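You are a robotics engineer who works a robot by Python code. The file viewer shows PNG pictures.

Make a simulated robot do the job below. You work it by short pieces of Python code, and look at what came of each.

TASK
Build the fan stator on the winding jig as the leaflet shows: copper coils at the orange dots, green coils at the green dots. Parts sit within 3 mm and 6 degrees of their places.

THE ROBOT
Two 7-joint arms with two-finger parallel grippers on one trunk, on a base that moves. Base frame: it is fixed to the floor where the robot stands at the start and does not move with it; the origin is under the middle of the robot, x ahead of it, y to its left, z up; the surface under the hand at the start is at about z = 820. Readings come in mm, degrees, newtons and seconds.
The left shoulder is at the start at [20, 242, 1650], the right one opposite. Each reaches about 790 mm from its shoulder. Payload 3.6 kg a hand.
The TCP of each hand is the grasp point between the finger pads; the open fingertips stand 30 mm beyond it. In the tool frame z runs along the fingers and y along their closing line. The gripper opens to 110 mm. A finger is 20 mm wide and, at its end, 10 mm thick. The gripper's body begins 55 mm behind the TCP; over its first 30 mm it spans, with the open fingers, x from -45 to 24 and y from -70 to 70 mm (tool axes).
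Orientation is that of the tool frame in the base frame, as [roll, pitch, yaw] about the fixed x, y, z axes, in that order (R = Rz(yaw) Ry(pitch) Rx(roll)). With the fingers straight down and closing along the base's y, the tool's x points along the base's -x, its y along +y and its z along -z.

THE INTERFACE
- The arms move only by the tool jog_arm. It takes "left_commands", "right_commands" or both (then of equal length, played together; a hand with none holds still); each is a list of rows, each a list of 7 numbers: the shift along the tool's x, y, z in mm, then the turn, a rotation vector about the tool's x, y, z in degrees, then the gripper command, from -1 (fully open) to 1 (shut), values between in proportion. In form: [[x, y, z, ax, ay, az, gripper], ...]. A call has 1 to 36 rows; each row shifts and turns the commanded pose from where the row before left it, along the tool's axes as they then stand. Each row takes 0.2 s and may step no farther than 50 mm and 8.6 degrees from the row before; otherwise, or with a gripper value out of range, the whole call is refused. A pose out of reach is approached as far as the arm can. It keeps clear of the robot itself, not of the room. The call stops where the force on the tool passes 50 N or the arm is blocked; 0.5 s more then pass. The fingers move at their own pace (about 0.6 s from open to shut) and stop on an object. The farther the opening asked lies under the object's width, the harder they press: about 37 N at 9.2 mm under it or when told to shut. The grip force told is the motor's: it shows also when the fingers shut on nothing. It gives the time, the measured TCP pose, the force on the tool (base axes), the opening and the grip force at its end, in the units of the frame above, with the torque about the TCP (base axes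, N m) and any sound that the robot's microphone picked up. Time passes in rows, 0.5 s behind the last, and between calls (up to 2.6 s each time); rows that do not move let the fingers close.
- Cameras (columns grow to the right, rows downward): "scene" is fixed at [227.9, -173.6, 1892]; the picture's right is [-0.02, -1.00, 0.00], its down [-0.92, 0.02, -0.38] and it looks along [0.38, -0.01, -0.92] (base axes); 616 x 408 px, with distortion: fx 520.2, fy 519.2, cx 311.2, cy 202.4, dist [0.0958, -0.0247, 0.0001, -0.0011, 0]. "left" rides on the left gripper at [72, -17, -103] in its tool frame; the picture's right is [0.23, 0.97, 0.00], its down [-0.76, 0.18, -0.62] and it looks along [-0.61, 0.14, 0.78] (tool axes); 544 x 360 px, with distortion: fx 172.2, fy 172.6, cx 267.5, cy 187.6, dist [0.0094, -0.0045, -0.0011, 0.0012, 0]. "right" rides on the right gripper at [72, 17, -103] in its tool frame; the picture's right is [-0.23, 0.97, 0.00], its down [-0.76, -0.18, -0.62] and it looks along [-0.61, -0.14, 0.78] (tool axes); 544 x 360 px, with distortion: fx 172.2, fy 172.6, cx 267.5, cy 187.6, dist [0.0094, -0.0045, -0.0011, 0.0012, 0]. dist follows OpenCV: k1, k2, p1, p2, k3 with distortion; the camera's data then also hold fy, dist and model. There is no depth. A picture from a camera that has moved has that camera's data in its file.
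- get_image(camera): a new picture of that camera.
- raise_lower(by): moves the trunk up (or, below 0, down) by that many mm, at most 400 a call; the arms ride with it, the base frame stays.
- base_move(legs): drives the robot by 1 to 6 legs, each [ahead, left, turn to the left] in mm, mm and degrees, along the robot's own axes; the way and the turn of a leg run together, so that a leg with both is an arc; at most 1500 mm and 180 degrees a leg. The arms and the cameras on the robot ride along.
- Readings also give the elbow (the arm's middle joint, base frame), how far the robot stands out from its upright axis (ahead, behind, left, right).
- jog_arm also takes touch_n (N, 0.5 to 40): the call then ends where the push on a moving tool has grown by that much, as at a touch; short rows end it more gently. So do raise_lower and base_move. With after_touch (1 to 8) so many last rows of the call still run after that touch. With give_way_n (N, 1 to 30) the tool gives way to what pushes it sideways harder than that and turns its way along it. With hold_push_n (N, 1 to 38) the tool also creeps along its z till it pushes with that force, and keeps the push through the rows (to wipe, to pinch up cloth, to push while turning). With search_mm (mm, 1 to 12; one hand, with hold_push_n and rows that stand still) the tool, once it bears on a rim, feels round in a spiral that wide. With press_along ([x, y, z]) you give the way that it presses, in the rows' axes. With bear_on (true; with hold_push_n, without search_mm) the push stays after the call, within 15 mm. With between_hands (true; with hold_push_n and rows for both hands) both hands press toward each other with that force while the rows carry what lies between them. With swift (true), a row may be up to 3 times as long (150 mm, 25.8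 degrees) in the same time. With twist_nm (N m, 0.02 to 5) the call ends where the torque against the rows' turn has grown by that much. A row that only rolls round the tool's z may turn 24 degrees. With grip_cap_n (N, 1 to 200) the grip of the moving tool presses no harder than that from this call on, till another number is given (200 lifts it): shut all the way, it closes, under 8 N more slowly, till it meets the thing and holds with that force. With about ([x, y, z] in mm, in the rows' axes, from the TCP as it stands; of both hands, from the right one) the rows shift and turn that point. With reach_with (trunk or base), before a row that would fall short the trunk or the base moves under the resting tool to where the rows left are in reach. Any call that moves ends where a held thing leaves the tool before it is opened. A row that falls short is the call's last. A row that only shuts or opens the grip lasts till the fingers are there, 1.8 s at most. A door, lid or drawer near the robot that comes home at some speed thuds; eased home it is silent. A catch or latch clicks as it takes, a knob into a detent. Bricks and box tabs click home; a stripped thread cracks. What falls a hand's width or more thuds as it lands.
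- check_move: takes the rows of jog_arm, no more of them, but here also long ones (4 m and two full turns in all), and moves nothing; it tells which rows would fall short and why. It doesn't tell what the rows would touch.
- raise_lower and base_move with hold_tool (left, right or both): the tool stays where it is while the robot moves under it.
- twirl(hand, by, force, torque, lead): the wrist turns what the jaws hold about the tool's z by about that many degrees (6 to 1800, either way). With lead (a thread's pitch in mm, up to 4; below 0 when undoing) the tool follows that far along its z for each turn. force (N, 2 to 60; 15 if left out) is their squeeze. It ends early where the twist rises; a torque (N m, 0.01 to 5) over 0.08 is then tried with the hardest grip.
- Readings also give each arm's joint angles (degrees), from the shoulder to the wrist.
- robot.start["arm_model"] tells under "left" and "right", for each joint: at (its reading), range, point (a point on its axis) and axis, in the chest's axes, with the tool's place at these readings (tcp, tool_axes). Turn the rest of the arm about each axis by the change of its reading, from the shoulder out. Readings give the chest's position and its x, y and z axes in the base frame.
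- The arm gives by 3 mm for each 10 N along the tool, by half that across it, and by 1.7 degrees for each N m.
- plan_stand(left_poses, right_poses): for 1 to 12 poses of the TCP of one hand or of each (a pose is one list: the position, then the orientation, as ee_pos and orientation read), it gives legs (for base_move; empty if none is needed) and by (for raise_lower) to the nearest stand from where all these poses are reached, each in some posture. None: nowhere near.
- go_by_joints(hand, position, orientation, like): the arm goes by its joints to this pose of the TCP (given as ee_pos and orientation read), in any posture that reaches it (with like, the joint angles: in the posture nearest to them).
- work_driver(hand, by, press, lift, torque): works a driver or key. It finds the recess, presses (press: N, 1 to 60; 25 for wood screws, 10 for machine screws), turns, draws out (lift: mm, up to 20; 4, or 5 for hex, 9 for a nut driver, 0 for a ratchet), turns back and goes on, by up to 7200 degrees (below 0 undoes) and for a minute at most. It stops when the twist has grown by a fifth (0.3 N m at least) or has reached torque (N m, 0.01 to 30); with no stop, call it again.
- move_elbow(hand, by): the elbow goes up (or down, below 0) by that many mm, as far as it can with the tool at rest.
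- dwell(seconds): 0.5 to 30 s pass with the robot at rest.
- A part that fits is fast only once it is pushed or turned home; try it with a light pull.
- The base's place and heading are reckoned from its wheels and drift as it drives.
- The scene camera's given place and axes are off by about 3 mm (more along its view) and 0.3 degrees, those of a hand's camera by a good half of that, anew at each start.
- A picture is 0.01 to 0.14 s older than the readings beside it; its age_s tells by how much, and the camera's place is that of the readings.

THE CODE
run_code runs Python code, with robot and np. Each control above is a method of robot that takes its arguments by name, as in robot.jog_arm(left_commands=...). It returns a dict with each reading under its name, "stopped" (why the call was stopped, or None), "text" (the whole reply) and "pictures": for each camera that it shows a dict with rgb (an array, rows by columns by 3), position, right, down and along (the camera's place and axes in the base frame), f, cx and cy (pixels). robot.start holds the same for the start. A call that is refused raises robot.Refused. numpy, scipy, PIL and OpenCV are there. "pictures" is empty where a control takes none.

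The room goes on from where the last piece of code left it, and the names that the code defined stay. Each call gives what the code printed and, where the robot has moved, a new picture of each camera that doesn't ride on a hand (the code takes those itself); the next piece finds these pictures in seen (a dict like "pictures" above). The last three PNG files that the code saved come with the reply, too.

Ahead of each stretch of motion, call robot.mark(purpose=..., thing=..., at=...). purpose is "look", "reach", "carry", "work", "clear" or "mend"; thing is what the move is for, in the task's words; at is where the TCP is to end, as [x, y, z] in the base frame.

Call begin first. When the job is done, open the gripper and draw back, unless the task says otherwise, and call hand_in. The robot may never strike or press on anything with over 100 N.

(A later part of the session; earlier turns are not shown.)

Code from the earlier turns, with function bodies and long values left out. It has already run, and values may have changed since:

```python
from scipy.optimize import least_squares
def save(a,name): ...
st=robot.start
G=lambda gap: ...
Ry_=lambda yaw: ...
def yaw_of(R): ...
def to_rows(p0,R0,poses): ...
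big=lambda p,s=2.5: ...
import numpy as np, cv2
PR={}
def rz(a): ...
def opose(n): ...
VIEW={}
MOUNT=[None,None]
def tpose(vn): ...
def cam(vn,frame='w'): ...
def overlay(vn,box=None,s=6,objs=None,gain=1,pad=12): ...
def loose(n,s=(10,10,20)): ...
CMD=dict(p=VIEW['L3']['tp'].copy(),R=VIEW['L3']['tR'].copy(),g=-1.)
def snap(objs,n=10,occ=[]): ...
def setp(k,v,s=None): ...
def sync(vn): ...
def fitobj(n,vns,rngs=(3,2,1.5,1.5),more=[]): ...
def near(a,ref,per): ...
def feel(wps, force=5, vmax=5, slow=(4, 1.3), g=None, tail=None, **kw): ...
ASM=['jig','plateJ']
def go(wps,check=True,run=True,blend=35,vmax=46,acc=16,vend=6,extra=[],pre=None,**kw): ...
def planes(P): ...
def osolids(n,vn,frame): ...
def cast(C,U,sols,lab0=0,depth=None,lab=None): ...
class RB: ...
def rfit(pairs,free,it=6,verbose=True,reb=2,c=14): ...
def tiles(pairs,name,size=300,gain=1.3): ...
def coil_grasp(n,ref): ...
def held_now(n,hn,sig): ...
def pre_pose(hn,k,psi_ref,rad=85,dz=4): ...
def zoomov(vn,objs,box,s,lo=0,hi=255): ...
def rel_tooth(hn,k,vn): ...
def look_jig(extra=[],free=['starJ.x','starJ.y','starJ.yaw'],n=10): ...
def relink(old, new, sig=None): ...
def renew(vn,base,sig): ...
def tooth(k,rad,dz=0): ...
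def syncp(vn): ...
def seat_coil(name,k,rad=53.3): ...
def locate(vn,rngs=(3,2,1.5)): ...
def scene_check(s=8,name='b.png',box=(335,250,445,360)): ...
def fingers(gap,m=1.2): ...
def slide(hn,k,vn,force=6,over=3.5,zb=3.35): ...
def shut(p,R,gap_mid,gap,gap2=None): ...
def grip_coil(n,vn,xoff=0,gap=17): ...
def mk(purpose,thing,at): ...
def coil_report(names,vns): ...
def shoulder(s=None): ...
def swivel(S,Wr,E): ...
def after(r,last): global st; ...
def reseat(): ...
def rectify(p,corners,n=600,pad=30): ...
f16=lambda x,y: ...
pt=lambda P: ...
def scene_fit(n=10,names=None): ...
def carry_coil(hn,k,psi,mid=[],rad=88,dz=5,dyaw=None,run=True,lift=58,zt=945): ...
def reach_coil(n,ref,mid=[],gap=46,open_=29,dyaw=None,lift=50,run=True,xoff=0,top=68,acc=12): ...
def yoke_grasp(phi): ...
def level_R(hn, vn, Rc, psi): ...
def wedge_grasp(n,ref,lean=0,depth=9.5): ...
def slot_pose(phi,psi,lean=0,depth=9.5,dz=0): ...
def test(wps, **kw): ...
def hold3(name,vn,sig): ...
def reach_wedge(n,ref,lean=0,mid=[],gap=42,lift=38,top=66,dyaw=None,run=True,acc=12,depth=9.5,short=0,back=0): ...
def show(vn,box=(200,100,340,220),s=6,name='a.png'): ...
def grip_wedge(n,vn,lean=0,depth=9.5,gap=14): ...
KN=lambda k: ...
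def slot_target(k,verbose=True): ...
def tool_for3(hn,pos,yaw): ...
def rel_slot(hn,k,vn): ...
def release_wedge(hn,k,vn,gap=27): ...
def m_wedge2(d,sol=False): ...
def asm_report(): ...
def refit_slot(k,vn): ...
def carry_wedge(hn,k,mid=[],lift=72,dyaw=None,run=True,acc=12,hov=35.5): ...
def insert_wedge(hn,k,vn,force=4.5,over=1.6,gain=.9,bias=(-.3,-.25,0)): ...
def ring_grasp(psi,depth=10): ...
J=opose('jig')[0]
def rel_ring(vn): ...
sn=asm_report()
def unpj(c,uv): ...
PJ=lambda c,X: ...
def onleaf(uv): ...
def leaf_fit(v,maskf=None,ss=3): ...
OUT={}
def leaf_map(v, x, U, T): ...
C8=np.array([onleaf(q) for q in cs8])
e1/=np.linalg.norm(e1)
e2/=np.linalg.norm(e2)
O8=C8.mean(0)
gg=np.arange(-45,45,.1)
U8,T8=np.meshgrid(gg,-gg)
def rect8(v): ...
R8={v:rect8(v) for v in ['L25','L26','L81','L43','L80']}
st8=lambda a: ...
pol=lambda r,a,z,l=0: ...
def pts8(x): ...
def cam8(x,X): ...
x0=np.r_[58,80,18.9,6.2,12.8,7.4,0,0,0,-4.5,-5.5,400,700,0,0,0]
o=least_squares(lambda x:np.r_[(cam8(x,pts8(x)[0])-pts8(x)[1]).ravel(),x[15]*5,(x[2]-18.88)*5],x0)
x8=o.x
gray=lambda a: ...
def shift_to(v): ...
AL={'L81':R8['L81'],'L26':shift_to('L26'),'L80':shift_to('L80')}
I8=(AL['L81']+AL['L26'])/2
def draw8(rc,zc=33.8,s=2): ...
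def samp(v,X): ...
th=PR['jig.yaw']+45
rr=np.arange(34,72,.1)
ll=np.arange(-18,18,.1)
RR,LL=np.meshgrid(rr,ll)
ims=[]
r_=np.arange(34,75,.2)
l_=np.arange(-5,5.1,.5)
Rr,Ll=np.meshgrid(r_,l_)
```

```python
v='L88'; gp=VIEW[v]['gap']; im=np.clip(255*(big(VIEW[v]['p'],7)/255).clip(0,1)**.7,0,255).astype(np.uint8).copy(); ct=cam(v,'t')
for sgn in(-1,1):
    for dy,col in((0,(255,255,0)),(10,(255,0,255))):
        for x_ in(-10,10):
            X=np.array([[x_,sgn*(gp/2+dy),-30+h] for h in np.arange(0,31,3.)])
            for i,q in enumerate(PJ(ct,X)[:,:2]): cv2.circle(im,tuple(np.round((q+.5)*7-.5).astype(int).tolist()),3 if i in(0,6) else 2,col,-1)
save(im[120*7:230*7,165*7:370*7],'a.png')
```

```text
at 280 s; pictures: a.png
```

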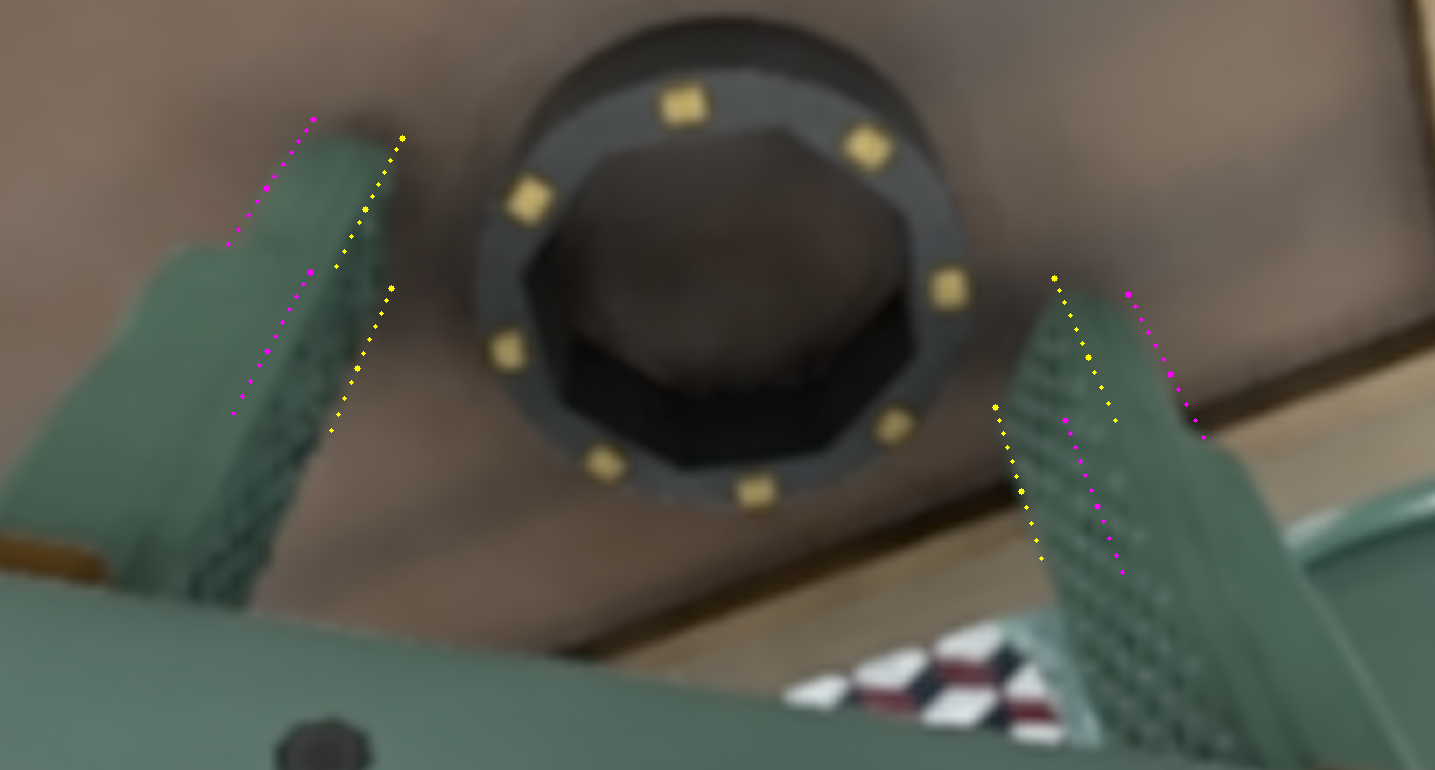

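```python
th=PR['jig.yaw']+45; TC=J+rz(th)@[54.4,1.0,28.6+30]; Rk=Ry_(th+90); mk('mend','green coil',TC)
W=[(TC+[0,0,58],Rk,G(28)),(TC+[0,0,23],Rk,None)]
r=go(W,blend=[22],vend=3,acc=9,vmax=42,extra=[[0,0,0,0,0,0,G(28)]])
vn=snap(ASM,n=14); locate(vn); fitobj('ringJ',[vn],rngs=(1.5,1.5))
def rel_k(vn):
    p,R=tpose(vn); tip=p+30*R[:,2]; return 'tips',rz(-th)@(tip-J),'dyaw %.2f'%near(yaw_of(R)-th-90,0,360),'tilt',rz(-th)@R[:,2]*57.3,'gap',st['left_finger_gap']
print(*rel_k(vn),'ring',rz(-th)@(opose('ringJ')[0]-J)); show(vn,(180,70,380,220),4)
```

```text
t 282.7 pos [ 485.4 -311.   925.3] yaw 111.70 tilt [0.19 0.07] err [-1.58  1.69 -0.04] F [0.3, 0.5, 0.4] T [-0.01, -0.01, 0.04] gap 28.4 0.0 q [52, 13, -64, 76, 84, -112, -113] sw -36
L92 tp-cmd [-3.01  1.01 -0.6 ] raw [  71.99  -15.73 -102.25] [-32.48 -25.66  73.69]
ringJ [('L92', 108, 0.15)] ringJ. x=437.19(0.36) y=-333.72(0.11) z=26.49(0.51) yaw=21.53(0.56)
tips [53.97  1.25 51.64] dyaw 0.31 tilt [  0.12  -0.24 -57.3 ] gap 28.4 ring [ 0.37 -0.33 26.49]
at 283 s; pictures: scene, a.png
```

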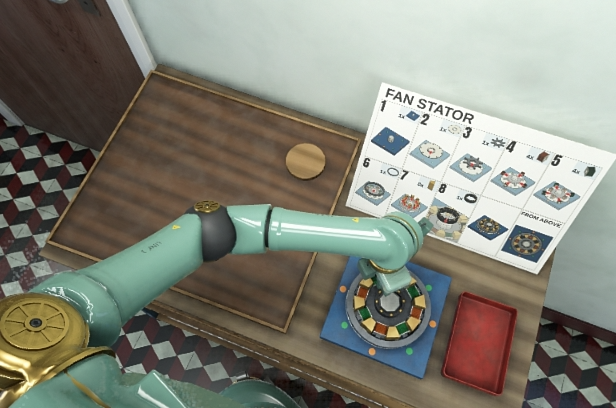

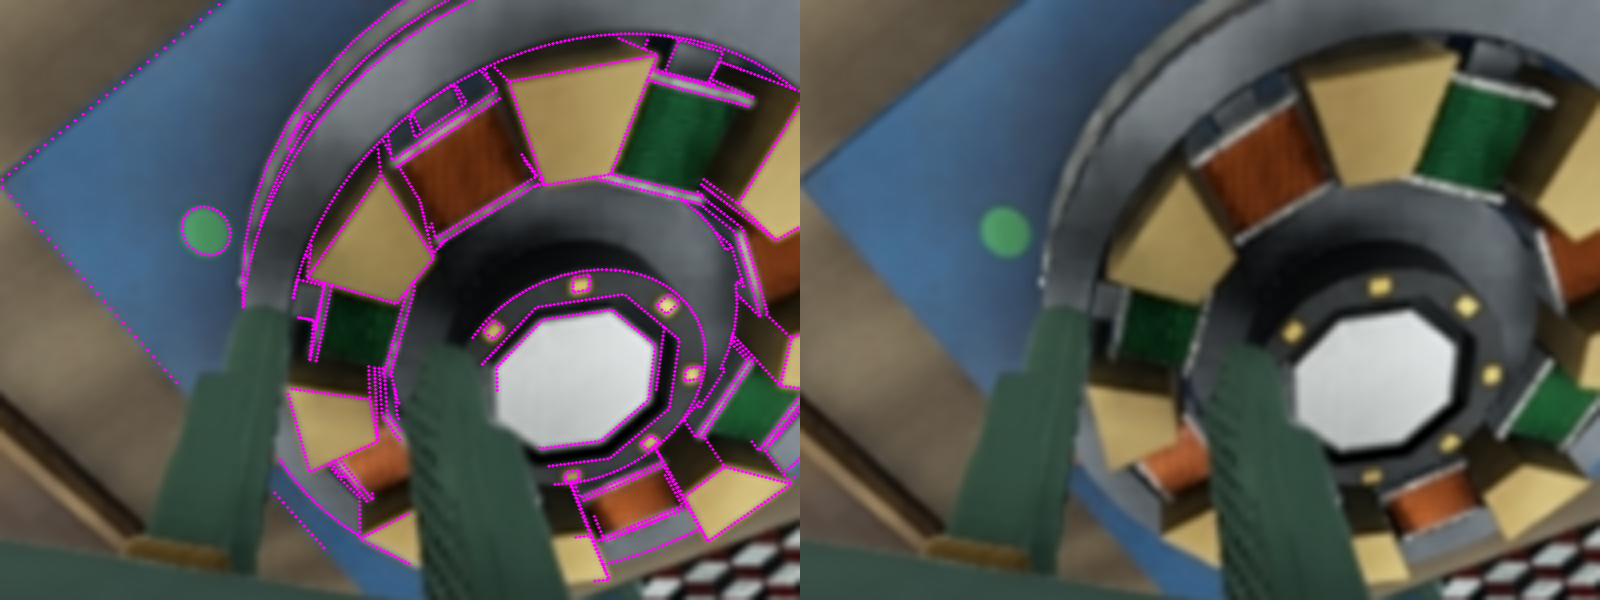

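```python
X=rel_k(vn)[1]; syncp(vn); d=rz(th)@[54.55-X[0],1.0-X[1],0]
r=feel([(CMD['p']+d-[0,0,3],CMD['R']),(CMD['p']+d-[0,0,X[2]-28.2],CMD['R'])],force=3.5,vmax=3.5,slow=(6,1.5))
vn=snap(ASM,n=14); locate(vn); print(*rel_k(vn)); show(vn,(200,100,340,220),6)
```

```text
t 285.2 pos [ 486.4 -309.7  901.1] yaw 111.70 tilt [0.19 0.07] err [-0.61  2.84 -0.84] F [0.7, 0.1, 0.6] T [0.01, -0.02, 0.02] gap 28.4 0.1 q [50, 12, -65, 73, 80, -108, -117] sw -36
L93 tp-cmd [-1.35  1.12 -0.77] raw [  74.42  -16.17 -103.54] [-32.4  -25.67  73.86]
tips [55.3   1.36 28.42] dyaw 0.32 tilt [  0.1   -0.24 -57.3 ] gap 28.4
at 285 s; pictures: scene, a.png
```

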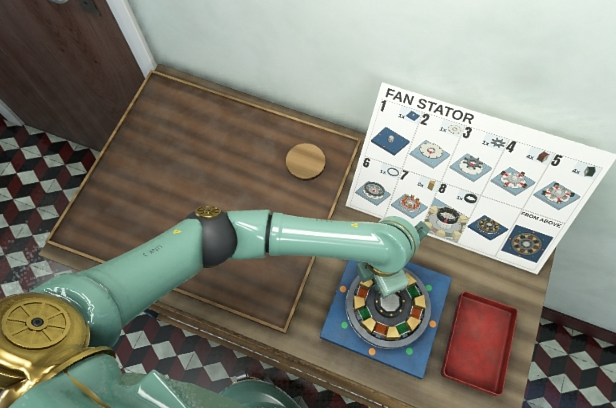

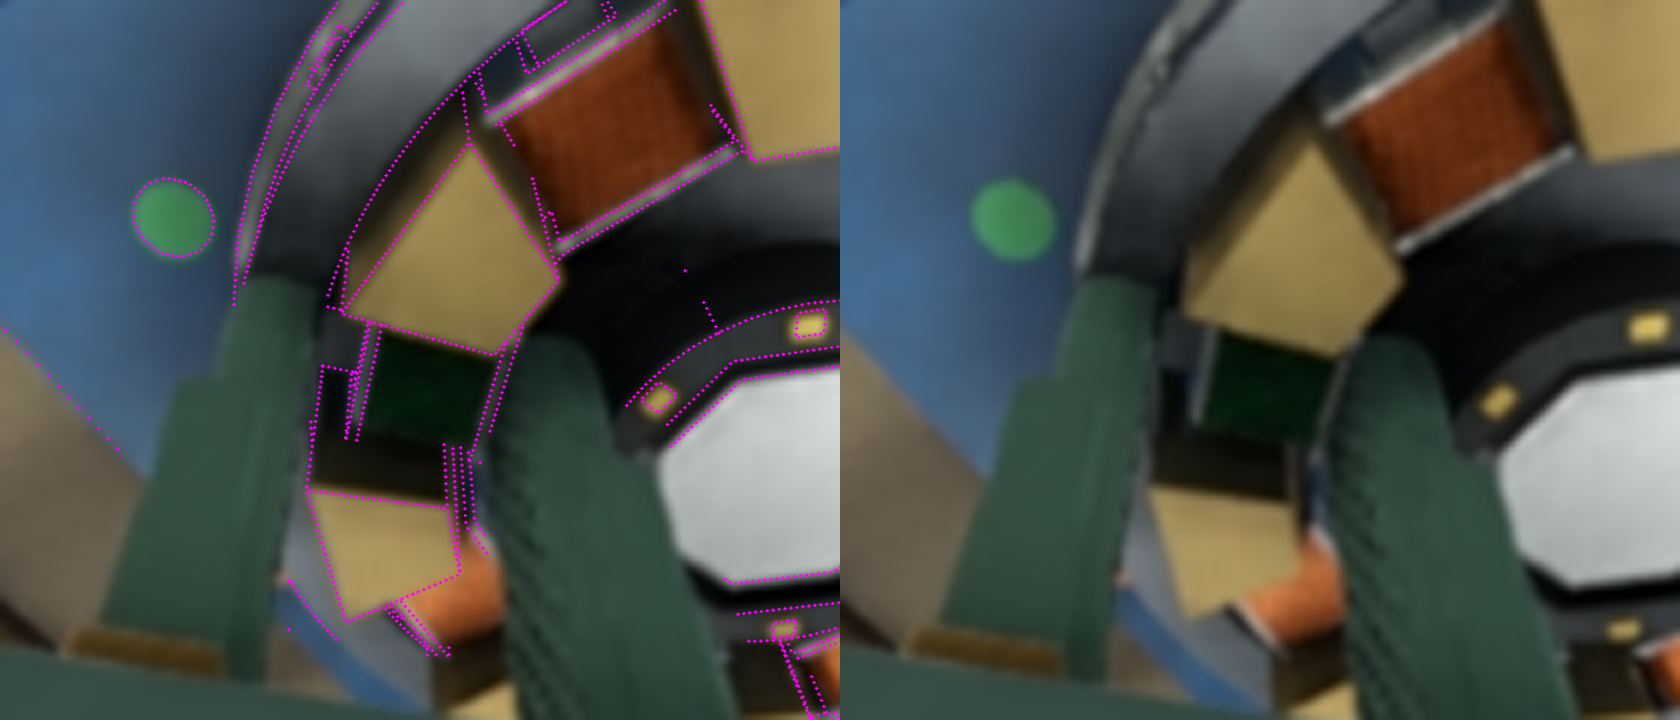

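```python
syncp(vn); p=CMD['p']+rz(th)@[-.6,0,0]; mk('mend','green coil',p)
pl=[(p,CMD['R'],G(g_)) for g_ in(24.6,21.3,17.8)]
r=robot.jog_arm(left_commands=to_rows(CMD['p'],CMD['R'],pl)); after(r,pl[-1])
vn=snap(ASM,n=14); locate(vn); print(*rel_k(vn))
t_=rel_k(vn)[1]; X=J+rz(th)@[t_[0],1.3,0]; setp('K1.x',X[0],1); setp('K1.y',X[1],1); show(vn,(200,100,340,220),6)
```

```text
t 286.0 pos [ 485.6 -309.5  901.7] yaw 111.70 tilt [0.19 0.07] err [-1.42  2.64 -0.46] F [0.9, -0.8, 0.3] T [0.01, 0.02, -0.02] gap 20.0 6.5 q [50, 12, -65, 73, 80, -108, -117] sw -37
L94 tp-cmd [-1.98  0.46 -0.71] raw [  75.49  -16.17 -102.84] [-32.47 -25.77  73.77]
tips [54.38  1.37 27.83] dyaw 0.31 tilt [  0.09  -0.19 -57.3 ] gap 20.0
at 286 s; pictures: scene, a.png
```

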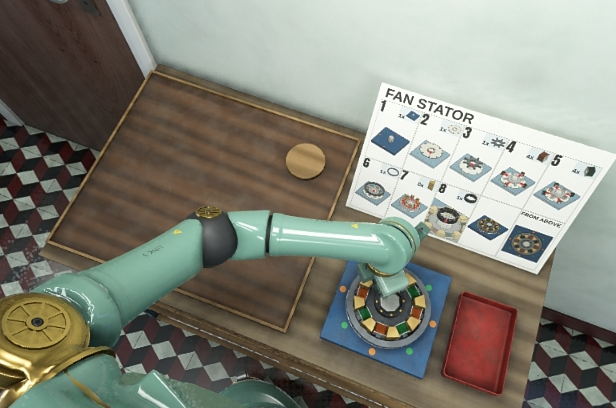

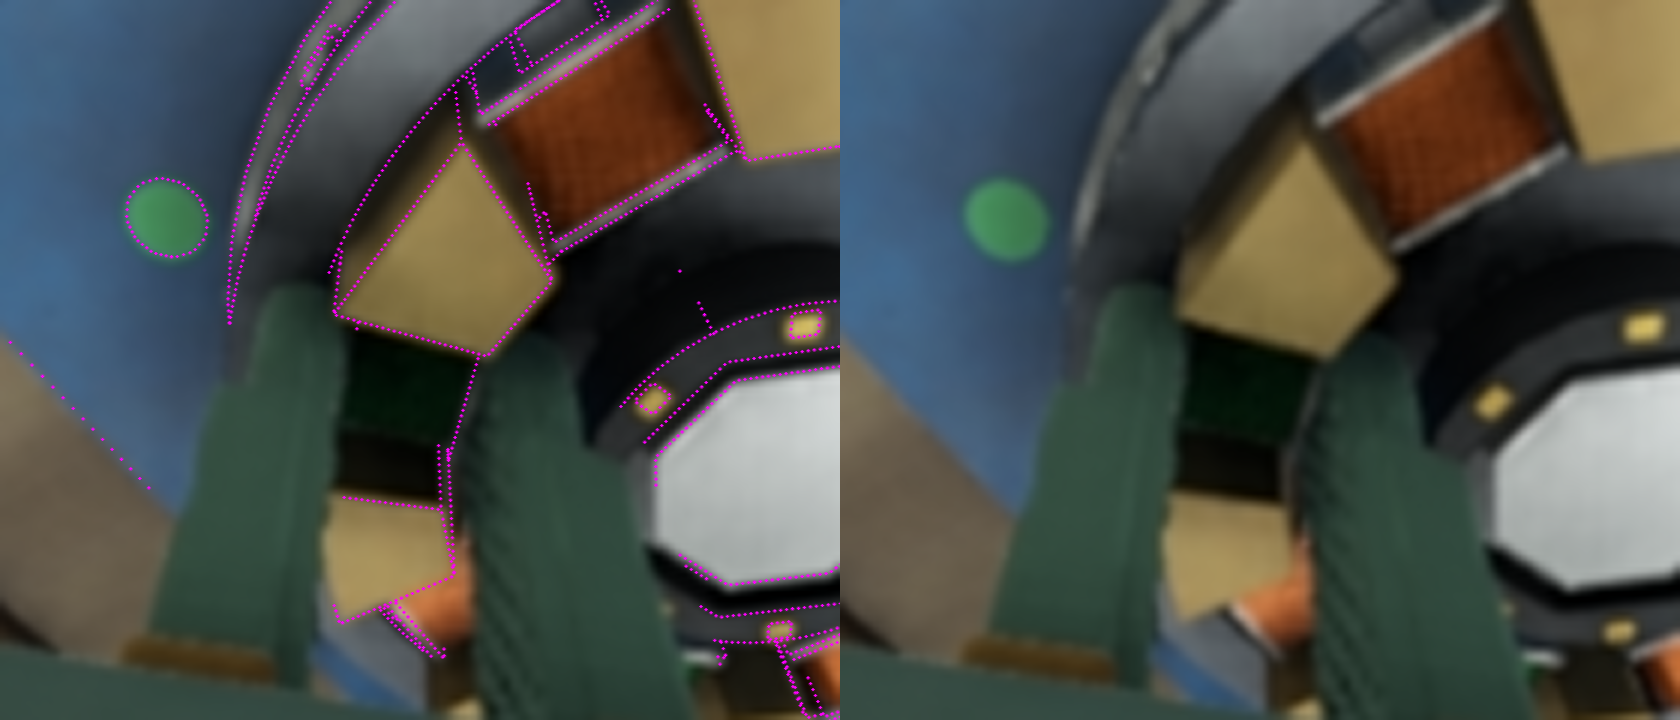

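```python
syncp(vn); p0=CMD['p'].copy(); end=np.array([560,-130,1000.]); mk('clear','green coil',end)
W=[(p0+[0,0,58],None,G(24.6)),(end,rz(10)@CMD['R'],-1)]
r=go(W,blend=[22],pre=G(24.6),vend=4,acc=6,vmax=40)
sn=asm_report(); loose('ringJ',(1,1,2)); fitobj('ringJ',[sn],rngs=(1.5,1.5)); print('ring',opose('ringJ')[0]-J,near(PR['ringJ.yaw']-PR['jig.yaw'],0,45))
box=(335,250,445,360); a=overlay(sn,box,7); b=cv2.resize(VIEW[sn]['p']['rgb'][box[1]:box[3],box[0]:box[2]],a.shape[1::-1],interpolation=cv2.INTER_CUBIC); save(np.hstack([a,b]),'b.png')
```

```text
t 289.5 pos [ 557.5 -127.7  999.4] yaw 121.70 tilt [ 0.33 -0.15] err [-2.5  2.3 -0.6] F [0.3, -0.1, 0.0] T [0.03, 0.01, 0.01] gap 108.0 0.0 q [47, 50, -57, 115, 102, -118, -98] sw -21
star [-0.17  0.14 10.9 ] 0.504788817396399
K0 to jig [54.15  1.34  3.76] dyaw 1.4 to star [54.38  0.8  -7.14]
K4 to jig [53.    0.31  3.63] dyaw 0.8 to star [52.78 -0.09 -7.27]
K-2 to jig [53.71 -0.13  3.41] dyaw 0.8 to star [53.77 -0.39 -7.49]
K2 to jig [54.76  1.32  3.44] dyaw 1.0 to star [54.7   0.63 -7.46]
K-1 to jig [52.89  0.48  3.46] dyaw 0.9 to star [53.08  0.12 -7.44]
K3 to jig [52.75 -0.34  3.36] dyaw 0.4 to star [52.55 -0.91 -7.54]
K1 to jig [54.77  0.38  3.57] dyaw 0.3 to star [54.87 -0.3  -7.33]
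K-3 to jig [53.22 -0.65  3.62] dyaw -0.1 to star [53.11 -0.93 -7.28]
yoke [-1.26  0.36 10.7 ]
W0 [57.18  1.56  3.25] dyaw -0.2
W1 [57.77  1.32  3.25] dyaw 1.3
W2 [59.31 -0.04  3.25] dyaw 0.9
W4 [57.14  0.06  3.25] dyaw 0.1
W5 [56.12 -0.06  3.25] dyaw 1.2
W6 [57.41 -0.05  3.25] dyaw 0.9
W7 [57.33  1.78  3.25] dyaw -0.3
W3 [58.01 -0.67  3.25] dyaw -0.7
ringJ [('S25', 23, 0.18)] ringJ. x=437.52(0.45) y=-333.49(0.42) z=26.86(0.96) yaw=21.52(2.00)
ring [ 0.79  0.06 26.86] 0.023334305405754208
at 290 s; pictures: scene, b.png
```

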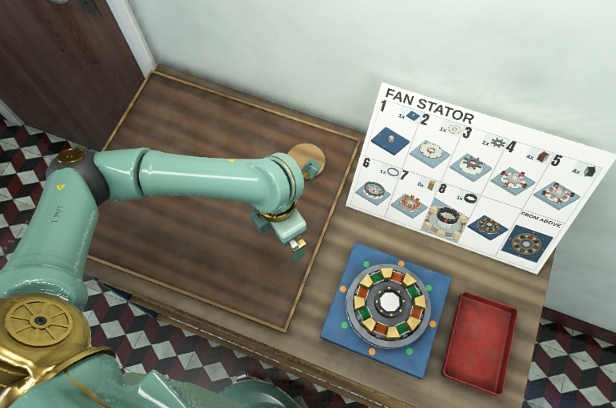

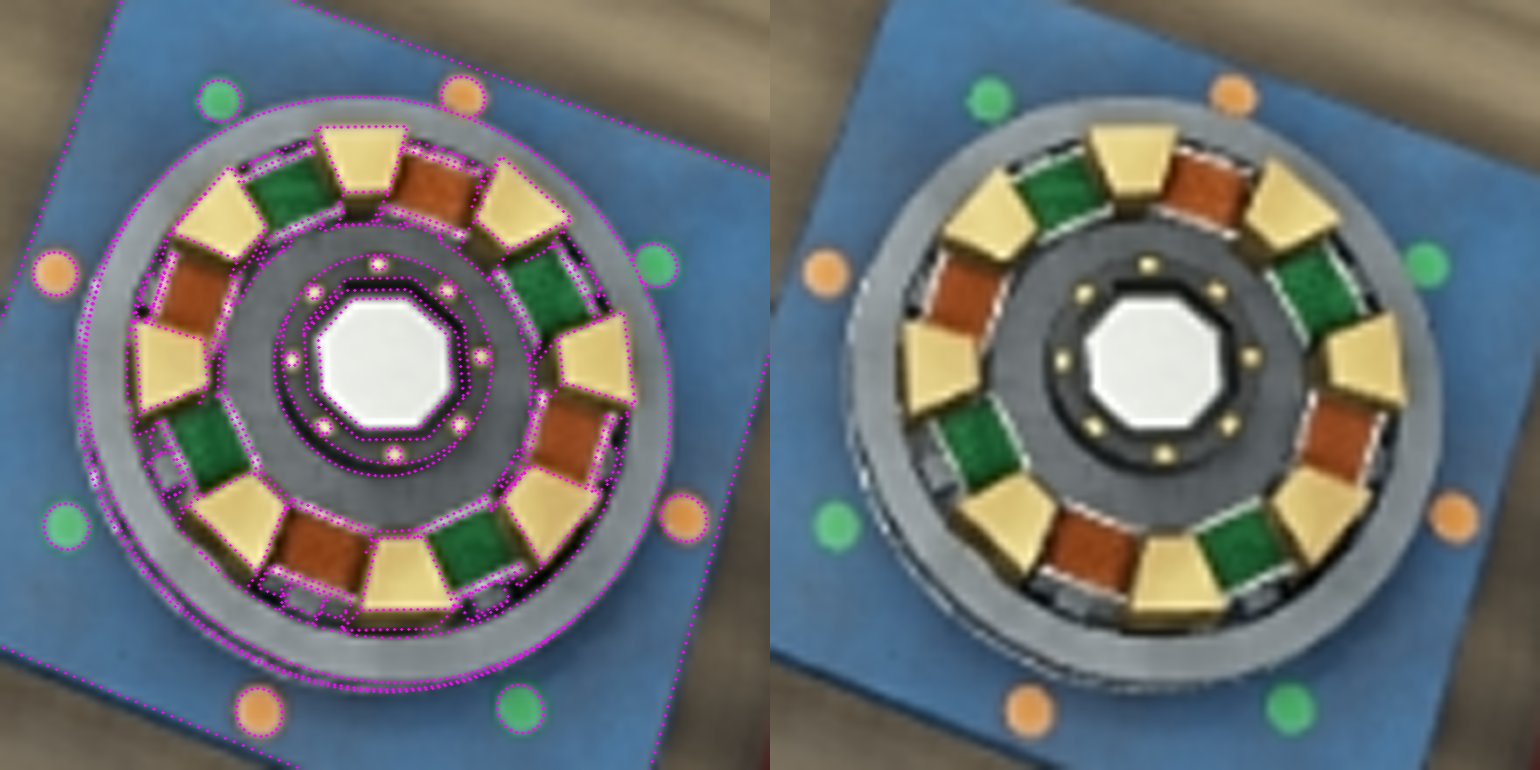

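Request:
hand_in()

```text
Handed in.
```

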